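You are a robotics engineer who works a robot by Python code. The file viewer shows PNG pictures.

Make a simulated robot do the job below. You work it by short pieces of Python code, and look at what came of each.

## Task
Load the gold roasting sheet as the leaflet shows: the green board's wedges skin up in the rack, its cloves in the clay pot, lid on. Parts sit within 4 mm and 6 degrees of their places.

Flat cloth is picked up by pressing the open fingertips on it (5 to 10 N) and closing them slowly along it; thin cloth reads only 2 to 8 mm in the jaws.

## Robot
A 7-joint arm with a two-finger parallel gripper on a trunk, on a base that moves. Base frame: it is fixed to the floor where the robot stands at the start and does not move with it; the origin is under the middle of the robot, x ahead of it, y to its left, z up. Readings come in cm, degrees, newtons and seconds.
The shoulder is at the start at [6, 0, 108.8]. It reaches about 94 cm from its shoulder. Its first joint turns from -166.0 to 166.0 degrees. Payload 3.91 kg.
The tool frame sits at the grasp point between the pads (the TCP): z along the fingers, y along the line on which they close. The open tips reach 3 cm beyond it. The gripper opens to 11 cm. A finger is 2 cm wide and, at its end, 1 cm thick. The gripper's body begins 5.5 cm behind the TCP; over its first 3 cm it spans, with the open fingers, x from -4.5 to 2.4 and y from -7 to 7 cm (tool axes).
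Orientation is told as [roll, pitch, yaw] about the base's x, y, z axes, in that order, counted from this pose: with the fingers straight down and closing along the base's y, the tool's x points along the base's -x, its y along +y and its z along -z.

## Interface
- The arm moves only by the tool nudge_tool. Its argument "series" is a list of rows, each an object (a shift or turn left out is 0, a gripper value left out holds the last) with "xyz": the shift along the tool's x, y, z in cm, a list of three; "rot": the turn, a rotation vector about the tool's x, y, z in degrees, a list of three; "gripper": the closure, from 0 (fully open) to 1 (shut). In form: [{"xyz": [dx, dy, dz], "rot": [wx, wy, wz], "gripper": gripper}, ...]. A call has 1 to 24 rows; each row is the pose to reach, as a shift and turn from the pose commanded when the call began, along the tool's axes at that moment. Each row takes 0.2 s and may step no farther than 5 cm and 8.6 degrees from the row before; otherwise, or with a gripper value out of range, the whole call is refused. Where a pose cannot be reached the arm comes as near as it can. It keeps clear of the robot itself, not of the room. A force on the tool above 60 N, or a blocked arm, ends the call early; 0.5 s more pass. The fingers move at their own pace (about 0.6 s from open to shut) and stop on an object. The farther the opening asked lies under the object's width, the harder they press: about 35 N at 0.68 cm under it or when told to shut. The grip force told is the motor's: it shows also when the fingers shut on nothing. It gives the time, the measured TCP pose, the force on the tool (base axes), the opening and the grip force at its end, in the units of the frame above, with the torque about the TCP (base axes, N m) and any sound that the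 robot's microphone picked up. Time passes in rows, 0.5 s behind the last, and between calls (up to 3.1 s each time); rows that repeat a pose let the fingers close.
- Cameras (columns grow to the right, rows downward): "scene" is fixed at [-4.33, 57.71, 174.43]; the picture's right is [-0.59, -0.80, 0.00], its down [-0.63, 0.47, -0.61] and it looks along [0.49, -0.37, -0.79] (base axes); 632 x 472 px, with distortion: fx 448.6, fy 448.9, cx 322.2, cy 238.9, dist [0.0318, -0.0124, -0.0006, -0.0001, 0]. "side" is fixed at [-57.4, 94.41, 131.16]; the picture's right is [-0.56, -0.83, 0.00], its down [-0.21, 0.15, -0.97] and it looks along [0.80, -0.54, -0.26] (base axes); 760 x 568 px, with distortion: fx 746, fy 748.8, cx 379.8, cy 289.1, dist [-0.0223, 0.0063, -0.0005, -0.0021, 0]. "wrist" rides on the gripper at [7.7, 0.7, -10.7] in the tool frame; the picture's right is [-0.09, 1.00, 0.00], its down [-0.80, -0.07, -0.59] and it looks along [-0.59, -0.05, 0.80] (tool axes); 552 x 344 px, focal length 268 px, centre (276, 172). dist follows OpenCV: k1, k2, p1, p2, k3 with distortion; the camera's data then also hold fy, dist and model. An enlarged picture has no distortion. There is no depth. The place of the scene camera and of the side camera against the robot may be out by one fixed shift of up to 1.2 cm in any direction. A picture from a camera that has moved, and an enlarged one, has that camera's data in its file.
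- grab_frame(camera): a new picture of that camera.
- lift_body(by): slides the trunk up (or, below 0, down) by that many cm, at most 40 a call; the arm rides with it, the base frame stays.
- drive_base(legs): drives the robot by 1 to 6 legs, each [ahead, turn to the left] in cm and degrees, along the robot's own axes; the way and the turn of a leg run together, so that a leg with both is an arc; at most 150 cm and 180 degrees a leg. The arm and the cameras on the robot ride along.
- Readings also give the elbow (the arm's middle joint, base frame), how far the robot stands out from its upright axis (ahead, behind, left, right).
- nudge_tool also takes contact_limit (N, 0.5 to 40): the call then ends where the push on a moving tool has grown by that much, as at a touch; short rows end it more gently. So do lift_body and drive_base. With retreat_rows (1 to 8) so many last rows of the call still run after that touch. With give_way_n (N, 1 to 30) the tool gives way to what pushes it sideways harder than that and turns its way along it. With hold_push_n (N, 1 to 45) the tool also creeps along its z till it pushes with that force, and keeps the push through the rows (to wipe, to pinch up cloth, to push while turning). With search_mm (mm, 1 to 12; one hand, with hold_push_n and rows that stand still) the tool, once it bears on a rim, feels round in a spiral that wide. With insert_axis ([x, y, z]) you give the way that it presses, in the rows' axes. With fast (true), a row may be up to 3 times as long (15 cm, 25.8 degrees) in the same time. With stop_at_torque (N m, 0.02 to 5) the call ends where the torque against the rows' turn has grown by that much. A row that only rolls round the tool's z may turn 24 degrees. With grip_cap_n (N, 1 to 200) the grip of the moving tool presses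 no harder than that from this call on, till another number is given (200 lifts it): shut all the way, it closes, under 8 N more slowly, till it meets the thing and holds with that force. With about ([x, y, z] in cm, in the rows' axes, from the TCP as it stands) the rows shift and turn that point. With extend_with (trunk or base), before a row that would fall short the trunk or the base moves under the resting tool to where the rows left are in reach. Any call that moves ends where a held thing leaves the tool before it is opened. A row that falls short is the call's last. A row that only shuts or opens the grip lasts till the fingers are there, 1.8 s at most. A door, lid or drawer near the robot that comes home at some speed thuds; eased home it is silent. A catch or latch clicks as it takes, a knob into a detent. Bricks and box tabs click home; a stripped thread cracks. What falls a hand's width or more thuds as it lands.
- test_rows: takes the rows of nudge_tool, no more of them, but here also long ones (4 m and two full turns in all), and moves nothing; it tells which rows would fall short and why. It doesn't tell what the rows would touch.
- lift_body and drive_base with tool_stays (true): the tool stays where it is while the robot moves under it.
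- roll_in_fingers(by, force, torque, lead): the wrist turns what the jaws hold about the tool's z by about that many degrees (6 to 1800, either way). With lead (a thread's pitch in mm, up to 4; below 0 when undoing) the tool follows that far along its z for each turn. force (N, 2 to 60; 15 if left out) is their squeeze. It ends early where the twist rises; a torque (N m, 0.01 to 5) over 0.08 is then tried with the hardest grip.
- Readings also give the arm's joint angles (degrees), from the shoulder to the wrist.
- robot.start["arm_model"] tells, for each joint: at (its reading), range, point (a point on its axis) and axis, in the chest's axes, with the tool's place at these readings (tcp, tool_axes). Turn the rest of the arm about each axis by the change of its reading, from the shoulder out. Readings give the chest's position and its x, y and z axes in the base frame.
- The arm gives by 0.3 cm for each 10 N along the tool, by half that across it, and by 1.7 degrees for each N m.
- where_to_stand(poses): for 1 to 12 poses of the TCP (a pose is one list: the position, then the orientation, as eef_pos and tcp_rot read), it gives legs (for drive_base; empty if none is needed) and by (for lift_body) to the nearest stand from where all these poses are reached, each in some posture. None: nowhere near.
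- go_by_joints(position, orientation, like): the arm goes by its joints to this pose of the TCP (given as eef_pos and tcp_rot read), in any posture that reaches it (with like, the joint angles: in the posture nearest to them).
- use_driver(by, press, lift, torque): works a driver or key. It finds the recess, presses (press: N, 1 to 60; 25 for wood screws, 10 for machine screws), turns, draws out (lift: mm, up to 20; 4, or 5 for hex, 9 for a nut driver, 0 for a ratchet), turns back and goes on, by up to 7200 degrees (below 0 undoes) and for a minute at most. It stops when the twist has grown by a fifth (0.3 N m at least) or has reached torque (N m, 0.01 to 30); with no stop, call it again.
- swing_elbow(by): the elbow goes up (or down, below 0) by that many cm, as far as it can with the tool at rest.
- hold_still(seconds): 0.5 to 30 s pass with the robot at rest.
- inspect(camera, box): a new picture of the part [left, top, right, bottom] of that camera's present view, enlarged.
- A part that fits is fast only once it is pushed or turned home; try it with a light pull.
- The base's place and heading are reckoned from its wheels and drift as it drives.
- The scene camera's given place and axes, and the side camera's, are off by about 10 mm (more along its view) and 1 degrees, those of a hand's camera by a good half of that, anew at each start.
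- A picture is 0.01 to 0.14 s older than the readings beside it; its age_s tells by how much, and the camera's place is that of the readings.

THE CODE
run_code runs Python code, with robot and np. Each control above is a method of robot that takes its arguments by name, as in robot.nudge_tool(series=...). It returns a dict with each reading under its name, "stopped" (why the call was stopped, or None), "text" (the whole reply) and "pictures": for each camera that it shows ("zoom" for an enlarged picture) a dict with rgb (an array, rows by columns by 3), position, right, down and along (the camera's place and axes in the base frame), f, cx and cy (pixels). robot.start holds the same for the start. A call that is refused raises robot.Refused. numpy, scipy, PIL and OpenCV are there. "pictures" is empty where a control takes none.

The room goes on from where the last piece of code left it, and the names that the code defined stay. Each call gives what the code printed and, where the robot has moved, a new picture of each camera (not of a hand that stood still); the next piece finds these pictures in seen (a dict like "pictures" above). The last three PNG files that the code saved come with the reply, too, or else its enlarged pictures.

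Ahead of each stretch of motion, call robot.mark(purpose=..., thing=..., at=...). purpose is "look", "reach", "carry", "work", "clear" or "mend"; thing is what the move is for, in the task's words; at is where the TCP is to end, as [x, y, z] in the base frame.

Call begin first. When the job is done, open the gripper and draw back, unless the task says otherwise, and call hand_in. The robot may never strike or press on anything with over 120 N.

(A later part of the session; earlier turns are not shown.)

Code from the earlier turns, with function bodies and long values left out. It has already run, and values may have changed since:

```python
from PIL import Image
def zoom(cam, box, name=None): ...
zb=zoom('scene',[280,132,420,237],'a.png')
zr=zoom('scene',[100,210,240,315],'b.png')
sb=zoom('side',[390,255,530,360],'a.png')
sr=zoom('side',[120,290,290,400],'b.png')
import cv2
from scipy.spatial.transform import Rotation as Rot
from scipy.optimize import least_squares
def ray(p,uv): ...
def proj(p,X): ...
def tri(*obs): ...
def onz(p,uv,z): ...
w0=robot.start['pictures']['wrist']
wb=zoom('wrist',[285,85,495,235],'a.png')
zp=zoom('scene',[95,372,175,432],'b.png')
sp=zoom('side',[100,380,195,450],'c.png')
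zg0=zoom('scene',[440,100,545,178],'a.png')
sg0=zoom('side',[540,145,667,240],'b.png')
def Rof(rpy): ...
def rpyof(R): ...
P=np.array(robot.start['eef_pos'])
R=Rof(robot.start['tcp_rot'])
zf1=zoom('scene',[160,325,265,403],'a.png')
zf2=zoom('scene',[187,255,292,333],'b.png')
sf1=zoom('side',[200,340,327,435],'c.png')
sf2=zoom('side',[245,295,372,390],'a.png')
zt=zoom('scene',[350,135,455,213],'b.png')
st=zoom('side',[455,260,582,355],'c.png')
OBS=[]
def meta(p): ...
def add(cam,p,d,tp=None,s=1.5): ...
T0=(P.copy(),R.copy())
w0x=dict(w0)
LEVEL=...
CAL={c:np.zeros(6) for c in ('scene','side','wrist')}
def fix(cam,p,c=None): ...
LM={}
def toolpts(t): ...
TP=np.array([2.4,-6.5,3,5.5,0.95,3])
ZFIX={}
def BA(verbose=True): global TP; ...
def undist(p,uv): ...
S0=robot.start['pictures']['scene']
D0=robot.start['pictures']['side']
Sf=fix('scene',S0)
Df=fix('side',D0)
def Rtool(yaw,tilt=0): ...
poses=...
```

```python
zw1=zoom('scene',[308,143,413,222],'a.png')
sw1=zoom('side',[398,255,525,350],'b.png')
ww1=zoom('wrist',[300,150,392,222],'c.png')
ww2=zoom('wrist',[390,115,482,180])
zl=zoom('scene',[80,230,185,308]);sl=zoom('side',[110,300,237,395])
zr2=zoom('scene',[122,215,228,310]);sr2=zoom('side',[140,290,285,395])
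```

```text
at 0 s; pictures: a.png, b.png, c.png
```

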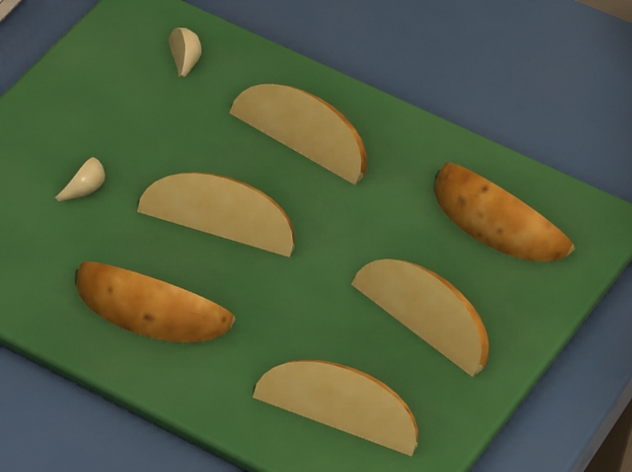

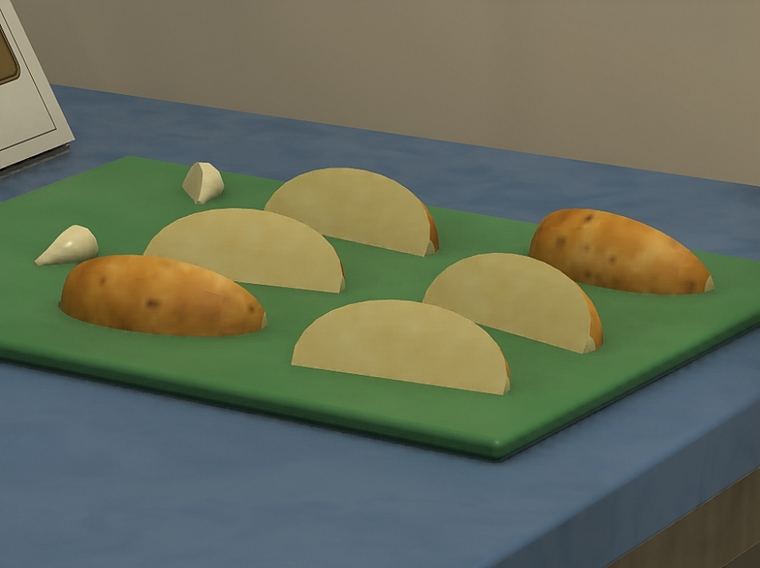

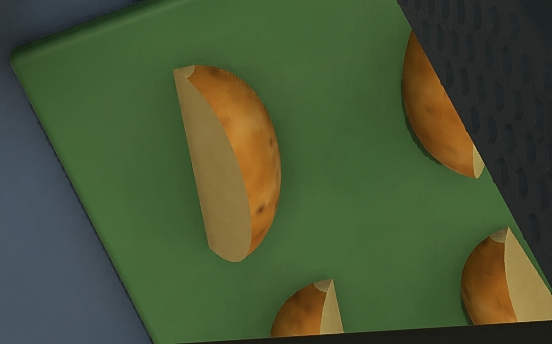

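```python
from scipy.spatial import ConvexHull
from scipy import ndimage as ndi
def wedge_local(sh):
    L,Rr,re,al=sh
    A=L/2/np.sqrt(1-(re/Rr)**2)
    th=np.linspace(-1,1,25)*np.arcsin(L/2/A);t=A*np.sin(th);r=Rr*np.cos(th)
    ph=np.radians(np.linspace(0,al,9))
    pts=[[-L/2,0,0],[L/2,0,0]]+[[tt,rr*np.cos(p),rr*np.sin(p)] for tt,rr in zip(t,r) for p in ph]
    return np.array(pts)
def wedge_pts(w,sh,z):
    x,y,yaw,sg=w;a=np.array([np.cos(np.radians(yaw)),np.sin(np.radians(yaw)),0]);s=sg*np.array([-a[1],a[0],0])
    return np.array([x,y,z])+wedge_local(sh)@np.stack([a,s,[0,0,1]])
def hull_sd(uv,pts):
    eq=ConvexHull(uv).equations
    return (pts@eq[:,:2].T+eq[:,2]).max(1)
def green_edges(p):
    im=ndi.gaussian_filter(p['rgb'].astype(float),(0.8,0.8,0))
    f=(im[...,0]-im[...,1]*0.88)
    m=f>0
    green=(im[...,1]>im[...,0]*1.15)&(im[...,1]>im[...,2]*1.25)
    gd=ndi.binary_dilation(green,iterations=2)
    pts=[]
    a,b=f[:,:-1],f[:,1:];i,j=np.nonzero((a*b<0)&gd[:,:-1]);pts.append(np.stack([j+a[i,j]/(a[i,j]-b[i,j]),i],1))
    a,b=f[:-1],f[1:];i,j=np.nonzero((a*b<0)&gd[:-1]);pts.append(np.stack([j,i+a[i,j]/(a[i,j]-b[i,j])],1))
    return np.concatenate(pts)+0.5
def overlay(p,sets,name,k=1,hull=True):
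    im=cv2.resize(p['rgb'],None,fx=k,fy=k,interpolation=cv2.INTER_CUBIC).copy()
    for X in sets:
        uv=proj(p,X)*k-0.5
        if hull: uv=uv[ConvexHull(uv).vertices]
        cv2.polylines(im,[np.round(uv*16).astype(np.int32)],True,(255,0,255),1,cv2.LINE_AA,4)
    Image.fromarray(im).save(name)
ZB=86.92
q=fix('scene',zw1)
def wfrom(A,B,sg): 
    c=(A+B)/2;d=A-B;return [c[0],c[1],np.degrees(np.arctan2(d[1],d[0])),sg]
W={1:wfrom(onz(q,(253,397),ZB),onz(q,(412,456),ZB),-1),2:wfrom(onz(q,(352,283),ZB),onz(q,(473,376),ZB),-1),3:wfrom(onz(q,(137,211),ZB),onz(q,(289,257),ZB),-1),4:wfrom(onz(q,(230,112),ZB),onz(q,(356,184),ZB),-1),
5:wfrom(onz(q,(85,268),ZB),onz(q,(236,318),ZB),1),6:wfrom(onz(fix('wrist',ww1),(209,248),ZB),onz(fix('wrist',ww1),(174,69),ZB),1)}
SH=np.array([7.5,2.6,.8,55])
def fit_wedges(views,ks,shape=True,z=None,thr=(12,4,2.5)):
    global SH
    z=ZB if z is None else z
    E=[green_edges(v) for v in views]
    x=np.concatenate([W[k][:3] for k in ks]+([SH,[z]] if shape else []))
    def un(x): return {k:[*x[3*i:3*i+3],W[k][3]] for i,k in enumerate(ks)},(x[-5:-1] if shape else SH),(x[-1] if shape else z)
    for t in thr:
        w,sh,zz=un(x);asg=[]
        for v,e in zip(views,E):
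            D=np.abs(np.array([hull_sd(proj(v,wedge_pts(w[k],sh,zz)),e) for k in ks]))
            for i,k in enumerate(ks):
                sel=(D.argmin(0)==i)&(D[i]<t)
                if sel.sum()>10: asg.append((v,k,e[sel][::2]))
        def res(x):
            w,sh,zz=un(x);return np.concatenate([hull_sd(proj(v,wedge_pts(w[k],sh,zz)),e) for v,k,e in asg])
        s=least_squares(res,x,loss='soft_l1',f_scale=1,diff_step=1e-5);x=s.x
    print('rms',np.sqrt((s.fun**2).mean()),len(s.fun))
    return un(x)
views=[fix('scene',zw1),fix('side',sw1),fix('wrist',ww1),fix('wrist',ww2)]
w,sh,zz=fit_wedges(views,[1,2,3,4,5,6])
for k in w: print(k,np.array(w[k]))
print(sh,zz)
for v,n in zip(views,'abc'): overlay(v,[wedge_pts(w[k],sh,zz) for k in w],n+'.png')
W.update(w);SH=sh.copy()
# rack profile
qs=fix('side',sr);qz=fix('scene',zr)
for a,b in [((199,387),(222,366)),((269,328),(321,334)),((337,272),(415,305)),((177,386),(199,332))]: print(tri((qz,a),(qs,b)))
```

```text
rms 0.6648917869488072 3552
1 [48.62  1.33 27.26 -1.  ]
2 [50.9 -5.2  5.3 -1. ]
3 [60.63 -1.77 31.4  -1.  ]
4 [62.89 -8.27 13.44 -1.  ]
5 [59.18  2.46 29.23  1.  ]
6 [ 53.94 -13.99  10.26   1.  ]
[ 7.4   2.76  0.94 60.32] 86.9071927563749
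(array([59.05, 56.08, 86.52]), [0.017648369180629914, 0.017648369180619697])
(array([60.19, 51.85, 86.53]), [0.01085093833805259, 0.010850938338065308])
(array([61.33, 47.61, 86.48]), [0.023254251097063437, 0.02325425109707312])
(array([58.54, 56.94, 88.19]), [0.04579368006094445, 0.04579368006091818])
at 0 s; pictures: a.png, b.png, c.png
```

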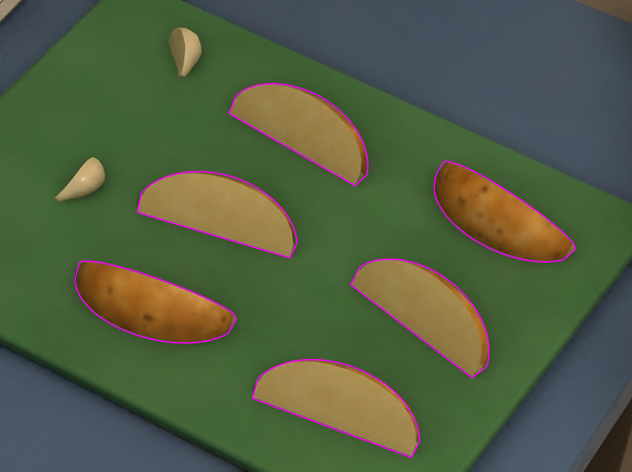

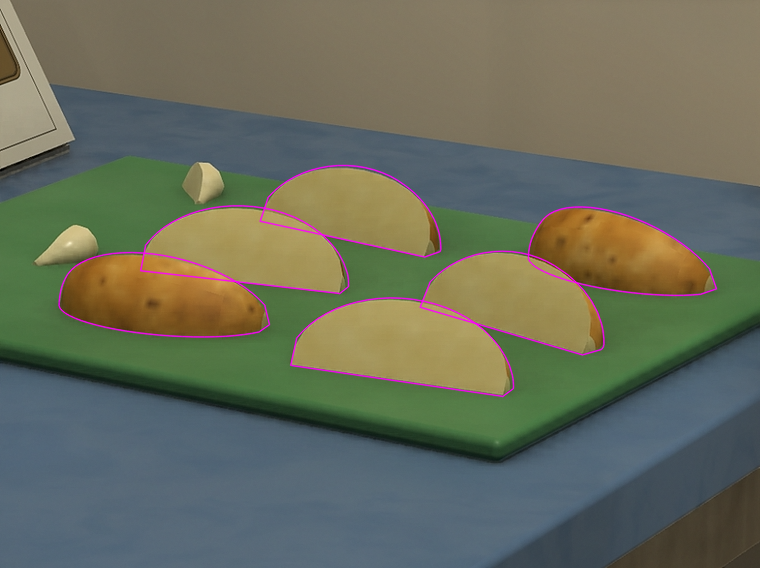

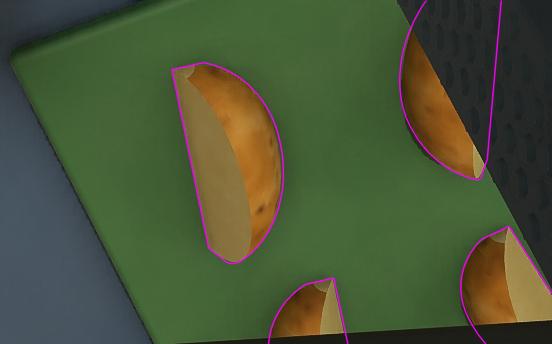

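```python
robot.mark(purpose='reach',thing='rack',at=[53.3,4.2,107.4])
r=robot.drive_base(legs=[[0,55],[16,-33.5]])
print(r['text'])
print({k:meta(v) for k,v in r['pictures'].items()})
```

```text
clock: 4.7
eef_pos: [53.22, 3.57, 107.36]
tcp_rot: [0.0, 0.0, 20.9]
wrist_force: [0.1, -0.7, 0.4]
wrist_torque: [0.0, -0.01, 0.05]
opening: 11.0
gripper_force: 0.1
joint angles: [37.8, 3.6, 4.0, 124.4, -0.3, 52.0, -33.6]
elbow: [24.03, 10.32, 146.46]
trunk travel left (down, up): [-53.3, 7.7]
robot x, y, heading: [12.37, 9.51, 20.8]
stands out: [41.8, 25.7, 26.2, 27.1]
chest position: [12.52, 9.64, 108.85]
chest axes: [[0.9346, 0.3558, -0.0002], [-0.3558, 0.9346, -0.0001], [0.0002, 0.0001, 1.0]]
{}
at 5 s; pictures: scene, wrist, side
```

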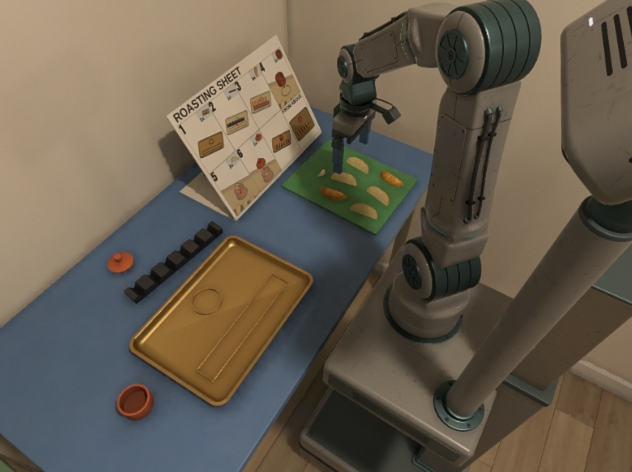

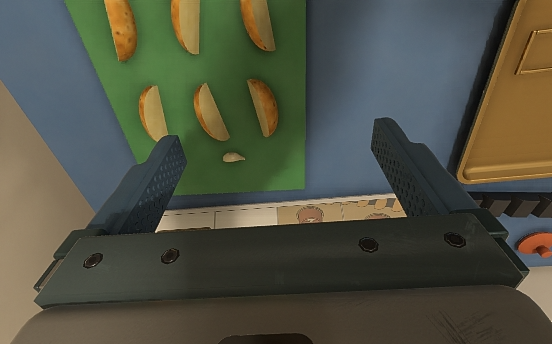

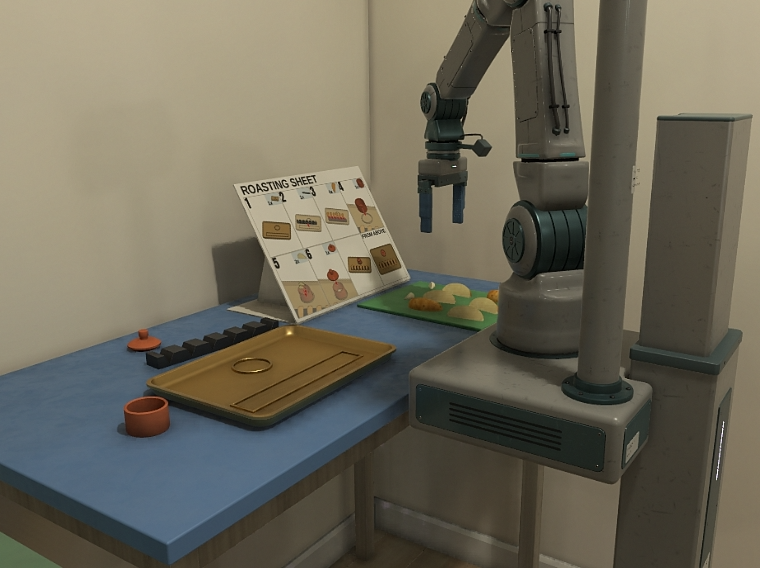

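```python
print({k:meta(v) for k,v in seen.items()})
# wrist camera in tool frame (nominal)
def campose(p): return np.array(p['position']),np.stack([p['right'],p['down'],p['along']],1)
pc,Mc=campose(seen['wrist']);P1=np.array(r['eef_pos']);R1=Rof(r['tcp_rot'])
np.set_printoptions(precision=4);print(R1.T@(pc-P1),R1.T@Mc);pc0,Mc0=campose(w0);print(R.T@(pc0-P),R.T@Mc0);np.set_printoptions(precision=2)
w1=seen['wrist']
def zoomat(cam,X,name=None,k=6):
    base={'scene':S0,'side':D0}.get(cam) or robot.grab_frame(camera='wrist')['pictures']['wrist']
    h,w=base['rgb'].shape[:2];uv=proj(fix(cam,base),np.array(X,float))
    bw,bh=w/k,h/k
    l=min(max(uv[0]-bw/2,0),w-bw);t=min(max(uv[1]-bh/2,0),h-bh)
    return zoom(cam,[int(l),int(t),int(l+bw),int(t+bh)],name)
zg1=zoomat('scene',P1+[0,0,3],'a.png');sg1=zoomat('side',P1+[0,0,3],'b.png')
w1a=zoom('wrist',[90,0,330,200],'c.png')
w1b=zoom('wrist',[430,0,552,100]);w1c=zoom('wrist',[430,170,552,270])
```

```text
{'scene': {'position': array([ -4.33,  57.71, 174.43]), 'right': array([-0.59, -0.8 ,  0.  ]), 'down': array([-0.63,  0.47, -0.61]), 'along': array([ 0.49, -0.37, -0.79]), 'f': 448.6, 'cx': 322.2, 'cy': 238.9, 'fy': 448.9, 'dist': array([ 0.03, -0.01, -0.  , -0.  ,  0.  ]), 'model': 'radial', 'age_s': 0.03}, 'wrist': {'position': array([ 45.58,   1.57, 118.15]), 'right': array([-0.27,  0.96, -0.  ]), 'down': array([0.77, 0.22, 0.59]), 'along': array([ 0.57,  0.16, -0.8 ]), 'f': 268.1, 'cx': 276.0, 'cy': 172.0, 'age_s': 0.022}, 'side': {'position': array([-57.4 ,  94.41, 131.16]), 'right': array([-0.56, -0.83,  0.  ]), 'down': array([-0.21,  0.15, -0.97]), 'along': array([ 0.8 , -0.54, -0.26]), 'f': 746.0, 'cx': 379.8, 'cy': 289.1, 'fy': 748.8, 'dist': array([-0.02,  0.01, -0.  , -0.  ,  0.  ]), 'model': 'radial', 'age_s': 0.022}}
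[  7.8508   0.8571 -10.79  ] [[-0.0894 -0.8017 -0.5911]
 [ 0.9959 -0.0719 -0.053 ]
 [ 0.0001 -0.5934  0.8049]]
[  7.8313   0.78   -10.7137] [[-0.0881 -0.8013 -0.5917]
 [ 0.9961 -0.0712 -0.0519]
 [-0.0005 -0.5939  0.8045]]
at 5 s; pictures: a.png, b.png, c.png
```

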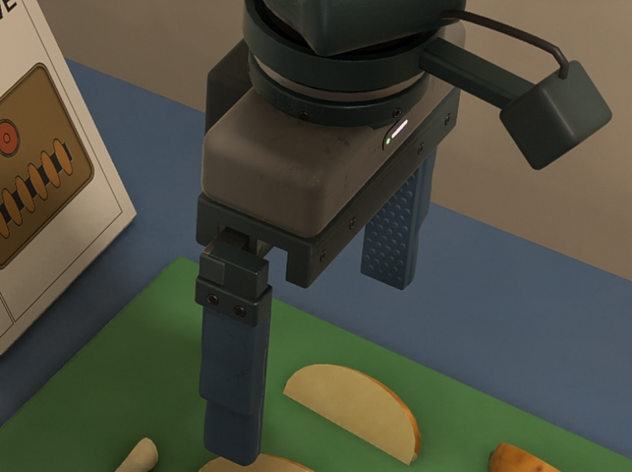

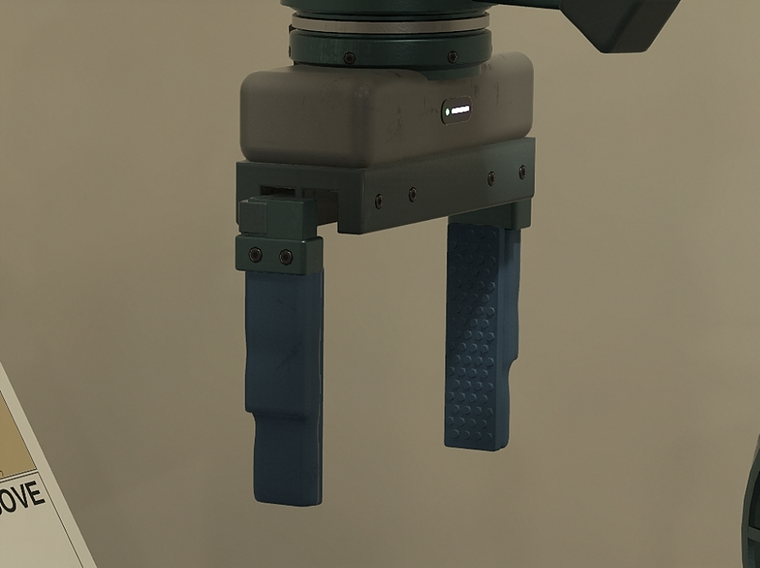

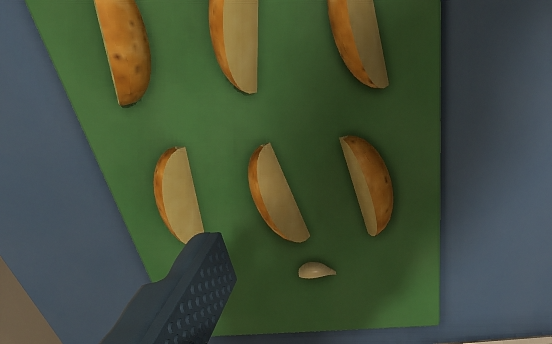

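```python
def show(p,name,k=1):
    im=Image.fromarray(p['rgb'])
    if k!=1: im=im.resize((im.width*k,im.height*k),Image.LANCZOS)
    im.save(name)
def scaled(p,k):
    q=dict(p);q.update(f=p['f']*k,cx=p['cx']*k,cy=p['cy']*k);return q
show(w1b,'a.png',2);show(w1c,'b.png',2);show(w1a,'c.png',2)
for pp,ns in ((w1b,['f3','f4i']),(w1c,['r13n','r13f','r10n','r10f','r8f','r6f']),(w1a,['bL','w1a','w3b','w4b','ct'])):
    print({n:proj(fix('wrist',scaled(pp,2)),LM[n]) for n in ns})
```

```text
{'f3': array([966.84, 211.77]), 'f4i': array([875.32, 490.86])}
{'r13n': array([364.67, 204.69]), 'r13f': array([305.7 , 319.12]), 'r10n': array([613.07, 215.34]), 'r10f': array([545.15, 325.79]), 'r8f': array([733.09, 327.66]), 'r6f': array([924.51, 328.66])}
{'bL': array([877.79, 647.14]), 'w1a': array([769.43, 169.46]), 'w3b': array([532.95, 282.32]), 'w4b': array([363.26, 291.06]), 'ct': array([666.7 , 544.81])}
at 5 s; pictures: a.png, b.png, c.png
```

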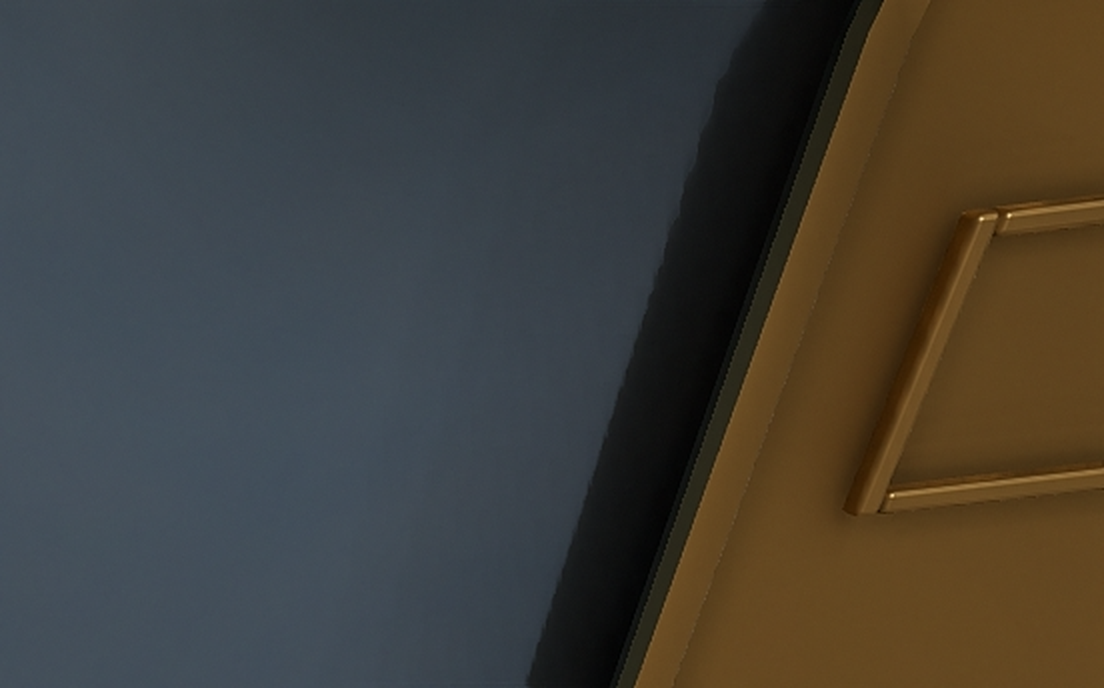

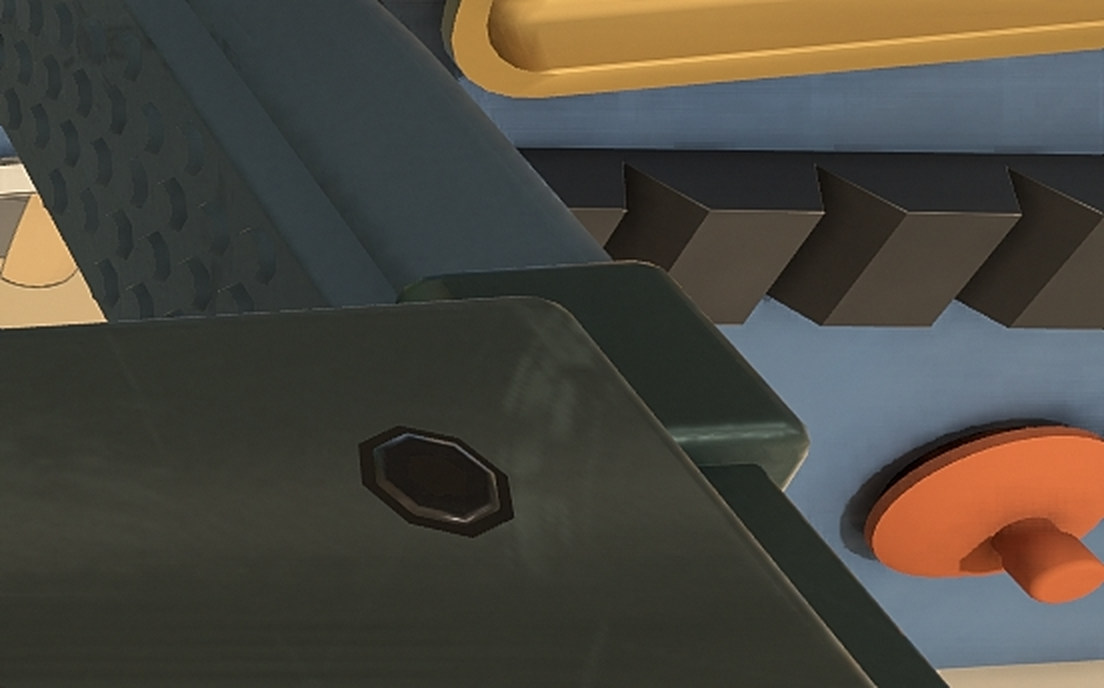

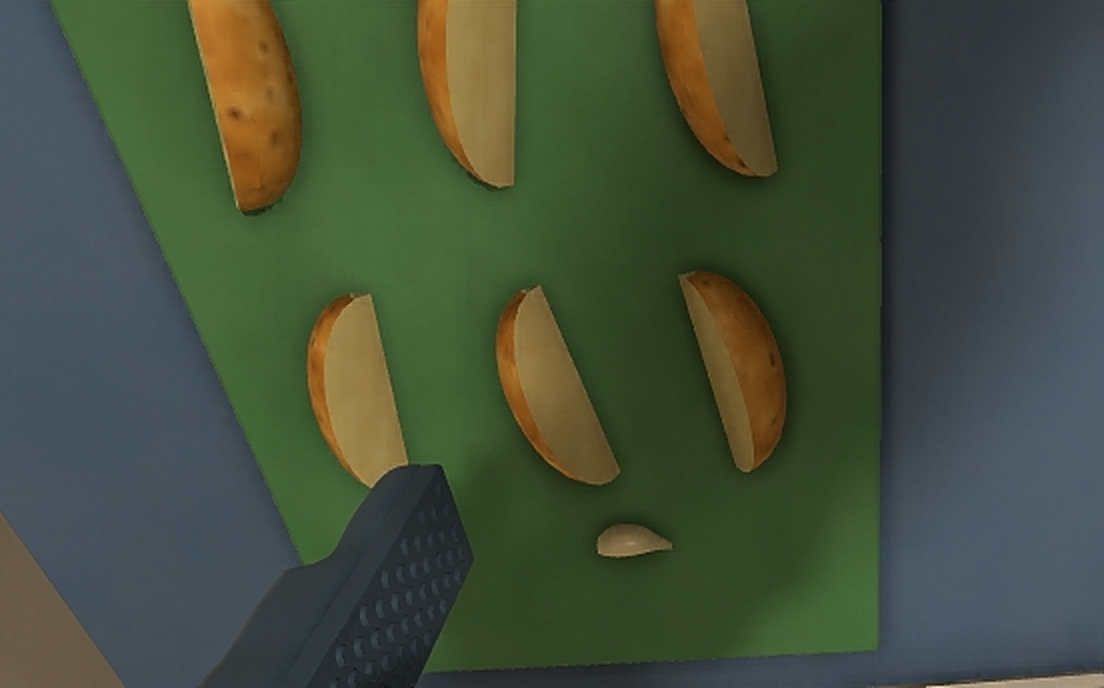

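```python
HEp=np.array([7.75,0.75,-10.72]);HEM=Rot.from_matrix([R.T@Mc0,R1.T@Mc]).mean().as_matrix()
ST={}
def station(name,r,wp):
    Pe=np.array(r['eef_pos']);Re=Rof(r['tcp_rot']);pc,Mc=campose(wp)
    Rw=Rot.from_matrix(Mc@HEM.T).as_matrix();Pw=pc-Rw@HEp
    Ra=Rot.from_matrix([Re,Rw]).mean().as_matrix();Pa=(Pe+Pw)/2
    ST[name]=(Pa,Ra);print('station',name,Pa,rpyof(Ra),'cam-eef',Pw-Pe);return Pa,Ra
station('s0',robot.start,w0);station('s1',r,w1)
OBS=[(c,p,uv,n,('s0' if (c=='wrist' or tp is not None) else None),s) for c,p,uv,n,tp,s in OBS]
add('scene',zg1,{'t:s1':(322,256),'t:s2':(352,223),'t:s3':(421,148),'t:s4':(447,119),'t:fmn':(360,272),'t:fmp':(402,290)},'s1')
add('side',sg1,{'t:s1':(378,201),'t:s2':(412,195),'t:s3':(490,178),'t:s4':(521,172),'t:fmn':(444,446),'t:fmp':(496,451),'t:fpp':(322,503)},'s1')
add('wrist',scaled(w1b,2),{'f3':(968,212),'f4i':(888,490)},'s1',4)
add('wrist',scaled(w1c,2),{'r10n':(627,210),'r8n':(823,212),'r6n':(1021,214),'r8f':(745,323),'r6f':(932,326)},'s1',3)
add('wrist',scaled(w1a,2),{'bL':(878,650),'w1a':(777,171),'w3b':(540,286),'w4b':(371,294),'ct':(672,546)},'s1',2)
STC={}
def wcam(p,pose):
    Pt,Rt=pose;M=Rt@HEM;q=dict(p);q.update(position=Pt+Rt@HEp,right=M[:,0],down=M[:,1],along=M[:,2]);return fix('wrist',q)
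def ocam(o): return wcam(o[1],STC.get(o[4],ST[o[4]])) if o[0]=='wrist' else fix(o[0],o[1])
def BA(verbose=True):
    global TP
    names=sorted(set(o[3] for o in OBS if not o[3].startswith('t:')))
    for n in names:
        if n not in LM:
            oo=[(ocam(o),o[2]) for o in OBS if o[3]==n]
            LM[n]=tri(*oo)[0] if len(oo)>1 else onz(oo[0][0],oo[0][1],87)
    cams=list(CAL);sts=sorted(set(o[4] for o in OBS if o[4]));ns=len(sts);k0=24+6*ns
    x0=np.concatenate([CAL[c] for c in cams]+[TP,np.zeros(6*ns)]+[LM[n] for n in names])
    ci=np.array([cams.index(o[0]) for o in OBS]);Ms0=np.array([campose(o[1])[1] for o in OBS]);Ps0=np.array([o[1]['position'] for o in OBS])
    si=np.array([sts.index(o[4]) if o[4] else 0 for o in OBS]);isw=ci==2;ist=np.array([o[3].startswith('t:') for o in OBS])
    SP=np.array([ST[s][0] for s in sts]);SR=np.array([ST[s][1] for s in sts])
    ssg=np.array([[.4,.4,.06,.06,.06,.5] if s=='s0' else [.05,.05,.05,.06,.06,.06] for s in sts])
    fs=np.array([o[1]['f'] for o in OBS]);cs=np.array([[o[1]['cx'],o[1]['cy']] for o in OBS]);uv=np.array([o[2] for o in OBS]);sg=np.array([o[5] for o in OBS])
    def poses(x):
        S=x[24:k0].reshape(ns,6);return SP+S[:,:3],Rot.from_rotvec(np.radians(S[:,3:])).as_matrix()@SR
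    def res(x,full=False):
        C=x[:18].reshape(3,6);L=dict(zip(names,x[k0:].reshape(-1,3)));L.update(toolpts(x[18:24]))
        sp_,sr_=poses(x)
        X=np.array([L[o[3]] for o in OBS],float)
        X[ist]=sp_[si[ist]]+np.einsum('nij,nj->ni',sr_[si[ist]],X[ist])
        Ms=Ms0.copy();Ps=Ps0.copy();Ms[isw]=sr_[si[isw]]@HEM;Ps[isw]=sp_[si[isw]]+sr_[si[isw]]@HEp
        Rc=Rot.from_rotvec(np.radians(C[:,3:])).as_matrix()
        d=np.einsum('nij,ni->nj',Ms,X-Ps)-C[ci,:3]
        d=np.einsum('nij,ni->nj',Rc[ci],d)
        e=(cs+fs[:,None]*d[:,:2]/d[:,2:]-uv)
        if full: return e
        r=[(e/sg[:,None]).ravel(),(C[:2]/[1,1,1.5,1,1,1]).ravel(),C[2]/[.5,.5,.6,.6,.6,.6],[(x[22]-.95)/.05,(x[23]-2.97)/.04],(x[24:k0].reshape(ns,6)/ssg).ravel()]
        for g,nn in LEVEL.items():
            z=np.array([L[n][2] for n in nn]);r.append((z-z.mean())/.02)
            if g in ZFIX: r.append([(z.mean()-ZFIX[g][0])/ZFIX[g][1]])
        return np.concatenate(r)
    s=least_squares(res,x0,loss='soft_l1',f_scale=2);x=s.x
    for i,c in enumerate(cams): CAL[c]=x[6*i:6*i+6].copy()
    TP=x[18:24].copy();LM.update(dict(zip(names,x[k0:].reshape(-1,3))))
    for n,a,b in zip(sts,*poses(x)): STC[n]=(a,b)
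    e=res(x,True);sd=np.sqrt(np.diag(np.linalg.pinv(s.jac.T@s.jac)))
    print('rms',np.sqrt((e**2).mean()),CAL,TP,'\nsd',sd[:18]);print(dict(zip(sts,x[24:k0].reshape(ns,6))))
    for o,ee in zip(OBS,e):
        if np.linalg.norm(ee)>2.2*o[5]: print(' big',o[0],o[3],o[4],ee)
    for i,n in enumerate(names):
        if verbose is True or (verbose and n in verbose): print(n,LM[n],sd[k0+3*i:k0+3+3*i])
BA()
def rackpose():
    a=(LM['r0n']+LM['r0f'])/2;b=(LM['r13n']+LM['r13f'])/2;d=a-b
    return (a+b)/2,np.degrees(np.arctan2(d[1],d[0])),np.linalg.norm(d)
print(rackpose())

# ---- motion helpers
from scipy.spatial.transform import Slerp
CMD=[ST['s1'][0].copy(),Rof([0,0,rpyof(ST['s1'][1])[2]])];GR=[0.0]
def gof(opening): return float(np.clip(1-opening/11,0,1))
def plan(wps,Rend=None,g=None,step=4.3,rstep=7.8,blend=4.0,rwin=(0,1),gwin=(0.1,0.7),nmin=2):
    """rounded polyline from the commanded pose, eased; returns list of (P,R,g)"""
    P0,Rs=CMD;pts=[P0]+[np.array(w,float) for w in wps];Rend=Rs if Rend is None else Rend
    dense=[pts[0]]
    for i in range(1,len(pts)):
        if i<len(pts)-1:
            a,b,c=pts[i-1:i+2];la,lc=np.linalg.norm(a-b),np.linalg.norm(c-b)
            A=b+(a-b)/la*min(blend,la*.5);C=b+(c-b)/lc*min(2*blend,lc*.5)
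            dense+=[(1-t)**2*A+2*t*(1-t)*b+t*t*C for t in np.linspace(0,1,20)]
        else: dense.append(pts[i])
    dense=np.array(dense);s=np.r_[0,np.cumsum(np.linalg.norm(np.diff(dense,axis=0),axis=1)+1e-9)];s/=s[-1]
    rv=Rot.from_matrix(Rs.T@Rend).as_rotvec()
    u=np.linspace(0,1,600);fr=np.clip((u-rwin[0])/(rwin[1]-rwin[0]),0,1)
    Pu=np.stack([np.interp(u,s,dense[:,k]) for k in range(3)],1)
    cost=np.r_[0,np.cumsum(np.maximum(np.linalg.norm(np.diff(Pu,axis=0),axis=1)/step,np.diff(fr)*np.degrees(np.linalg.norm(rv))/rstep)+1e-9)]
    n=nmin
    while True:
        v=np.minimum(1,np.minimum(np.arange(1,n+1),np.arange(n,0,-1))/2.5)
        if v.sum()>=cost[-1]: break
        n+=1
    uu=np.interp(np.cumsum(v)/v.sum()*cost[-1],cost,u);out=[]
    for t in uu:
        Pt=np.array([np.interp(t,s,dense[:,k]) for k in range(3)]);f=np.clip((t-rwin[0])/(rwin[1]-rwin[0]),0,1)
        out.append((Pt,Rs@Rot.from_rotvec(rv*f).as_matrix(),None if (g is None or t<gwin[0]) else g))
    return out
def torows(path):
    P0,Rs=CMD;rows=[]
    for Pt,Rt,g in path:
        d={'xyz':[float(a) for a in Rs.T@(Pt-P0)],'rot':[float(a) for a in np.degrees(Rot.from_matrix(Rs.T@Rt).as_rotvec())]}
        if g is not None: d['gripper']=float(g)
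        rows.append(d)
    return rows
LOG=[]
def run(path,**kw):
    global last
    r=robot.nudge_tool(series=torows(path),**kw);last=r
    CMD[0],CMD[1]=path[-1][0].copy(),path[-1][1].copy()
    e=np.array(r['eef_pos'])-CMD[0];er=np.degrees(Rot.from_matrix(Rof(r['tcp_rot'])@CMD[1].T).as_rotvec())
    LOG.append((CMD[0].copy(),CMD[1].copy(),{k:v for k,v in r.items() if k!='pictures'}))
    print('stop:',r['stopped'],'| pos',r['eef_pos'],r['tcp_rot'],'err',e,er,'| F',r['wrist_force'],r['wrist_torque'],'open',r['opening'],r['gripper_force'],'| q',r['joint angles'],'trunk',r['trunk travel left (down, up)'])
    extra=[l for l in r['text'].split('\n') if l.split(':')[0] not in robot.start]
    if extra: print(extra)
    return r
c,yw,_=rackpose()
path=plan([[c[0]-3,c[1]-8,102],[c[0],c[1],95.5]],Rtool(yw-180),gof(6.0))
print(len(path),robot.test_rows(series=torows(path))['text'])
```

```text
station s0 [ 35.92 -20.15 107.36] [ 0.01 -0.11  0.02] cam-eef [-0.08  0.04 -0.  ]
station s1 [ 53.15   3.6  107.39] [-0.01  0.01 20.88] cam-eef [-0.13  0.06  0.07]
rms 0.6707921835952942 {'scene': array([ 0.59, -0.21,  0.55, -0.18,  1.32, -0.45]), 'side': array([ 1.35,  0.61,  2.22,  0.08, -0.31,  0.44]), 'wrist': array([-0.03, -0.13,  0.15, -0.05, -0.09,  0.14])} [ 2.26 -6.3   2.49  4.54  0.96  2.97] 
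sd [0.3  0.27 0.45 0.15 0.16 0.14 0.41 0.23 0.64 0.09 0.17 0.1  0.03 0.05 0.07 0.16 0.15 0.12]
{'s0': array([ 0.07,  0.23,  0.01, -0.02,  0.02,  0.07]), 's1': array([-0.  ,  0.  , -0.  ,  0.03, -0.01, -0.01])}
bF [77.28 -9.32 86.87] [0.22 0.17 0.11]
bL [69.6  12.81 86.86] [0.16 0.12 0.11]
bN [41.88  3.1  86.86] [0.1  0.09 0.11]
bR [ 49.64 -19.01  86.86] [0.11 0.14 0.11]
ct [66.62  2.93 87.01] [0.14 0.1  0.13]
f1 [36.93 55.02 86.93] [0.2  0.23 0.12]
f2 [32.83 53.27 86.94] [0.2  0.22 0.12]
f3 [43.07 28.41 86.93] [0.13 0.13 0.12]
f4i [46.72 30.37 86.93] [0.13 0.14 0.12]
r0f [61.65 59.22 88.24] [0.2  0.26 0.13]
r0n [58.2  58.31 88.24] [0.19 0.26 0.13]
r10f [66.95 39.51 88.24] [0.18 0.2  0.13]
r10n [63.6  38.62 88.24] [0.15 0.18 0.13]
r13f [68.26 34.12 88.24] [0.18 0.18 0.13]
r13n [64.87 33.21 88.24] [0.16 0.17 0.13]
r2f [62.48 56.27 88.24] [0.19 0.25 0.13]
r2n [59.16 55.35 88.24] [0.19 0.25 0.13]
r4f [63.56 52.1  88.24] [0.19 0.24 0.13]
r4n [60.23 51.18 88.24] [0.18 0.23 0.13]
r6f [64.69 47.89 88.24] [0.17 0.22 0.13]
r6n [61.35 46.98 88.24] [0.16 0.21 0.13]
r8f [65.79 43.69 88.24] [0.16 0.21 0.13]
r8n [62.5  42.78 88.24] [0.15 0.2  0.13]
rb0 [58.39 58.28 86.22] [0.22 0.26 0.16]
ring [49.6  45.75 87.01] [0.19 0.2  0.15]
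tR [ 51.58 -31.63  86.2 ] [0.17 0.21 0.16]
w1a [51.96  3.22 87.01] [0.09 0.08 0.11]
w1b [45.35 -0.2  87.02] [0.1  0.09 0.11]
w2b [47.26 -5.36 87.01] [0.12 0.12 0.11]
w3b [57.52 -3.48 87.01] [0.11 0.09 0.11]
w4b [59.33 -8.92 87.01] [0.11 0.1  0.11]
(array([63.25, 46.22, 88.24]), np.float64(104.81301369371052), np.float64(25.965093998180244))
14 every row is in reach
at 5 s; pictures: scene, wrist, side
```

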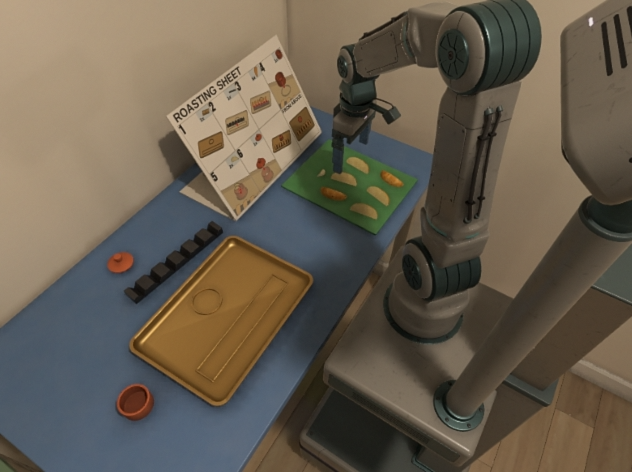

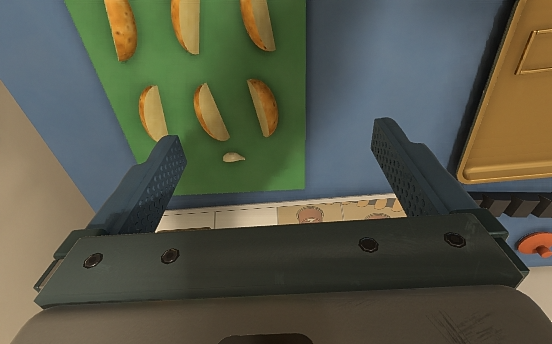

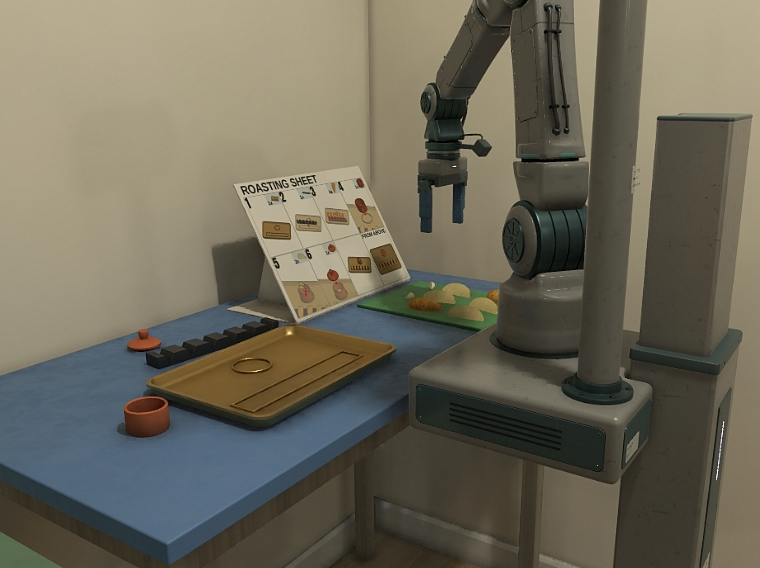

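```python
robot.mark(purpose='reach',thing='rack',at=[float(c[0]),float(c[1]),89.9])
r=run(path)
w2=r['pictures']['wrist'];station('s2',r,w2)
show(w2,'c.png',2)
zg2=zoomat('scene',CMD[0]+[0,0,3],'a.png');sg2=zoomat('side',CMD[0]+[0,0,0],'b.png')
```

```text
stop: None | pos [63.29, 46.21, 95.31] [-0.4, -0.1, -75.1] err [ 0.04 -0.01 -0.19] [-0.2   0.36  0.09] | F [0.3, 0.5, -0.5] [0.02, -0.02, 0.01] open 5.99 0.0 | q [-14.0, 40.5, 3.6, 89.0, -2.9, 51.0, 114.6] trunk [-53.3, 7.7]
["joints allow a turn about the tool's z of: [100.0, -330.0]"]
Traceback (most recent call last):
  File "code17", line 4, in <module>
    w2=r['pictures']['wrist'];station('s2',r,w2)
       ~~~~~~~~~~~~~^^^^^^^^^
KeyError: 'wrist'
at 8 s; pictures: scene, wrist, side
```

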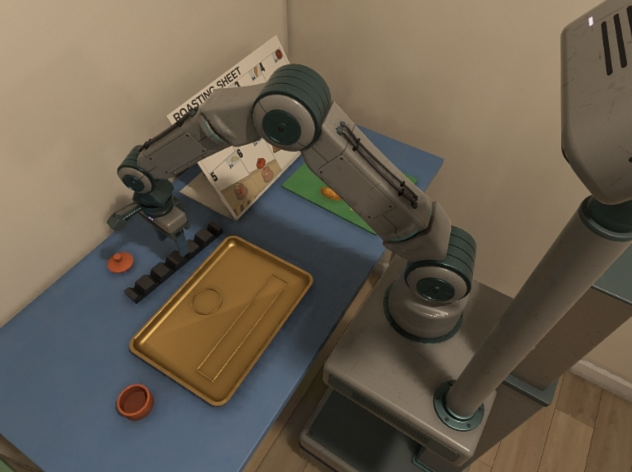

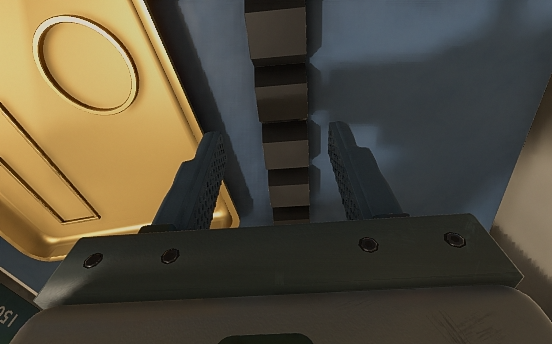

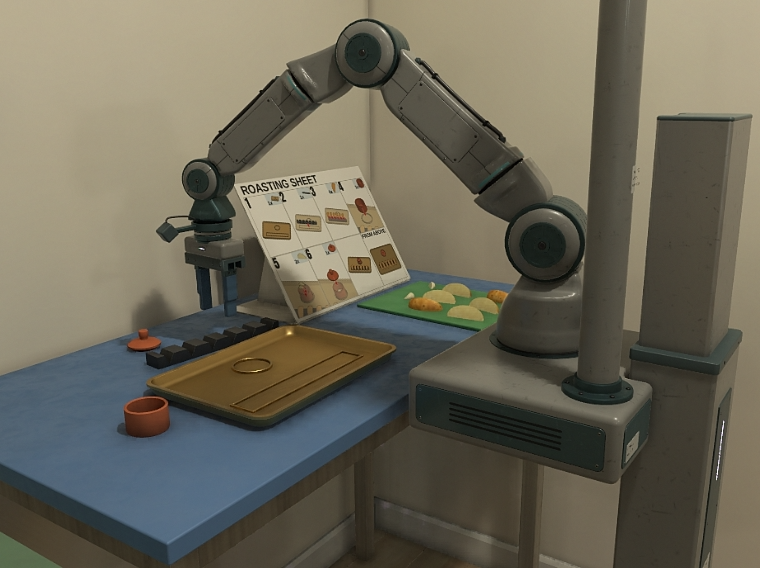

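```python
def wpic(): return robot.grab_frame(camera='wrist')['pictures']['wrist']
w2=wpic();station('s2',r,w2)
zg2=zoomat('scene',CMD[0]+[0,0,3]);sg2=zoomat('side',CMD[0]+[0,0,2])
Image.fromarray(np.hstack([sg2['rgb'],np.pad(zg2['rgb'],((0,96),(0,0),(0,0)))])).save('a.png')
w2a=zoom('wrist',[180,0,400,225]);w2b=zoom('wrist',[0,0,200,235])
def bright(p,g=0.6): q=dict(p);q['rgb']=(255*(p['rgb']/255.)**g).astype(np.uint8);return q
show(bright(w2a),'b.png',2);show(w2b,'c.png',2)
print({n:proj(wcam(scaled(w2a,2),ST['s2']),LM[n]) for n in ['r4n','r4f','r6n','r6f','r8n','r8f','r10n','r10f']})
print({n:proj(wcam(scaled(w2b,2),ST['s2']),LM[n]) for n in ['f3','f4i','ring']})
tp=toolpts(TP)
for n in ['t:s1','t:s2','t:s3','t:s4']:
    X=ST['s2'][0]+ST['s2'][1]@tp[n];print(n,proj(fix('side',sg2),X),proj(fix('scene',zg2),X)+[760,0])
```

```text
station s2 [63.22 46.19 95.39] [ -0.38  -0.1  -75.17] cam-eef [-0.14 -0.03  0.17]
{'r4n': array([399.5 ,  74.27]), 'r4f': array([581.15,  53.64]), 'r6n': array([433.61, 294.97]), 'r6f': array([589.61, 280.22]), 'r8n': array([459.96, 460.93]), 'r8f': array([594.93, 449.76]), 'r10n': array([479.37, 588.98]), 'r10f': array([601.36, 581.1 ])}
{'f3': array([179.77, 676.73]), 'f4i': array([272.41, 652.05]), 'ring': array([245.78, 232.46])}
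t:s1 [212.3  138.31] [914.5  155.37]
t:s2 [254.18 147.76] [951.8 183.5]
t:s3 [359.73 171.56] [1045.12  253.89]
t:s4 [404.69 181.69] [1084.58  283.66]
at 8 s; pictures: a.png, b.png, c.png
```

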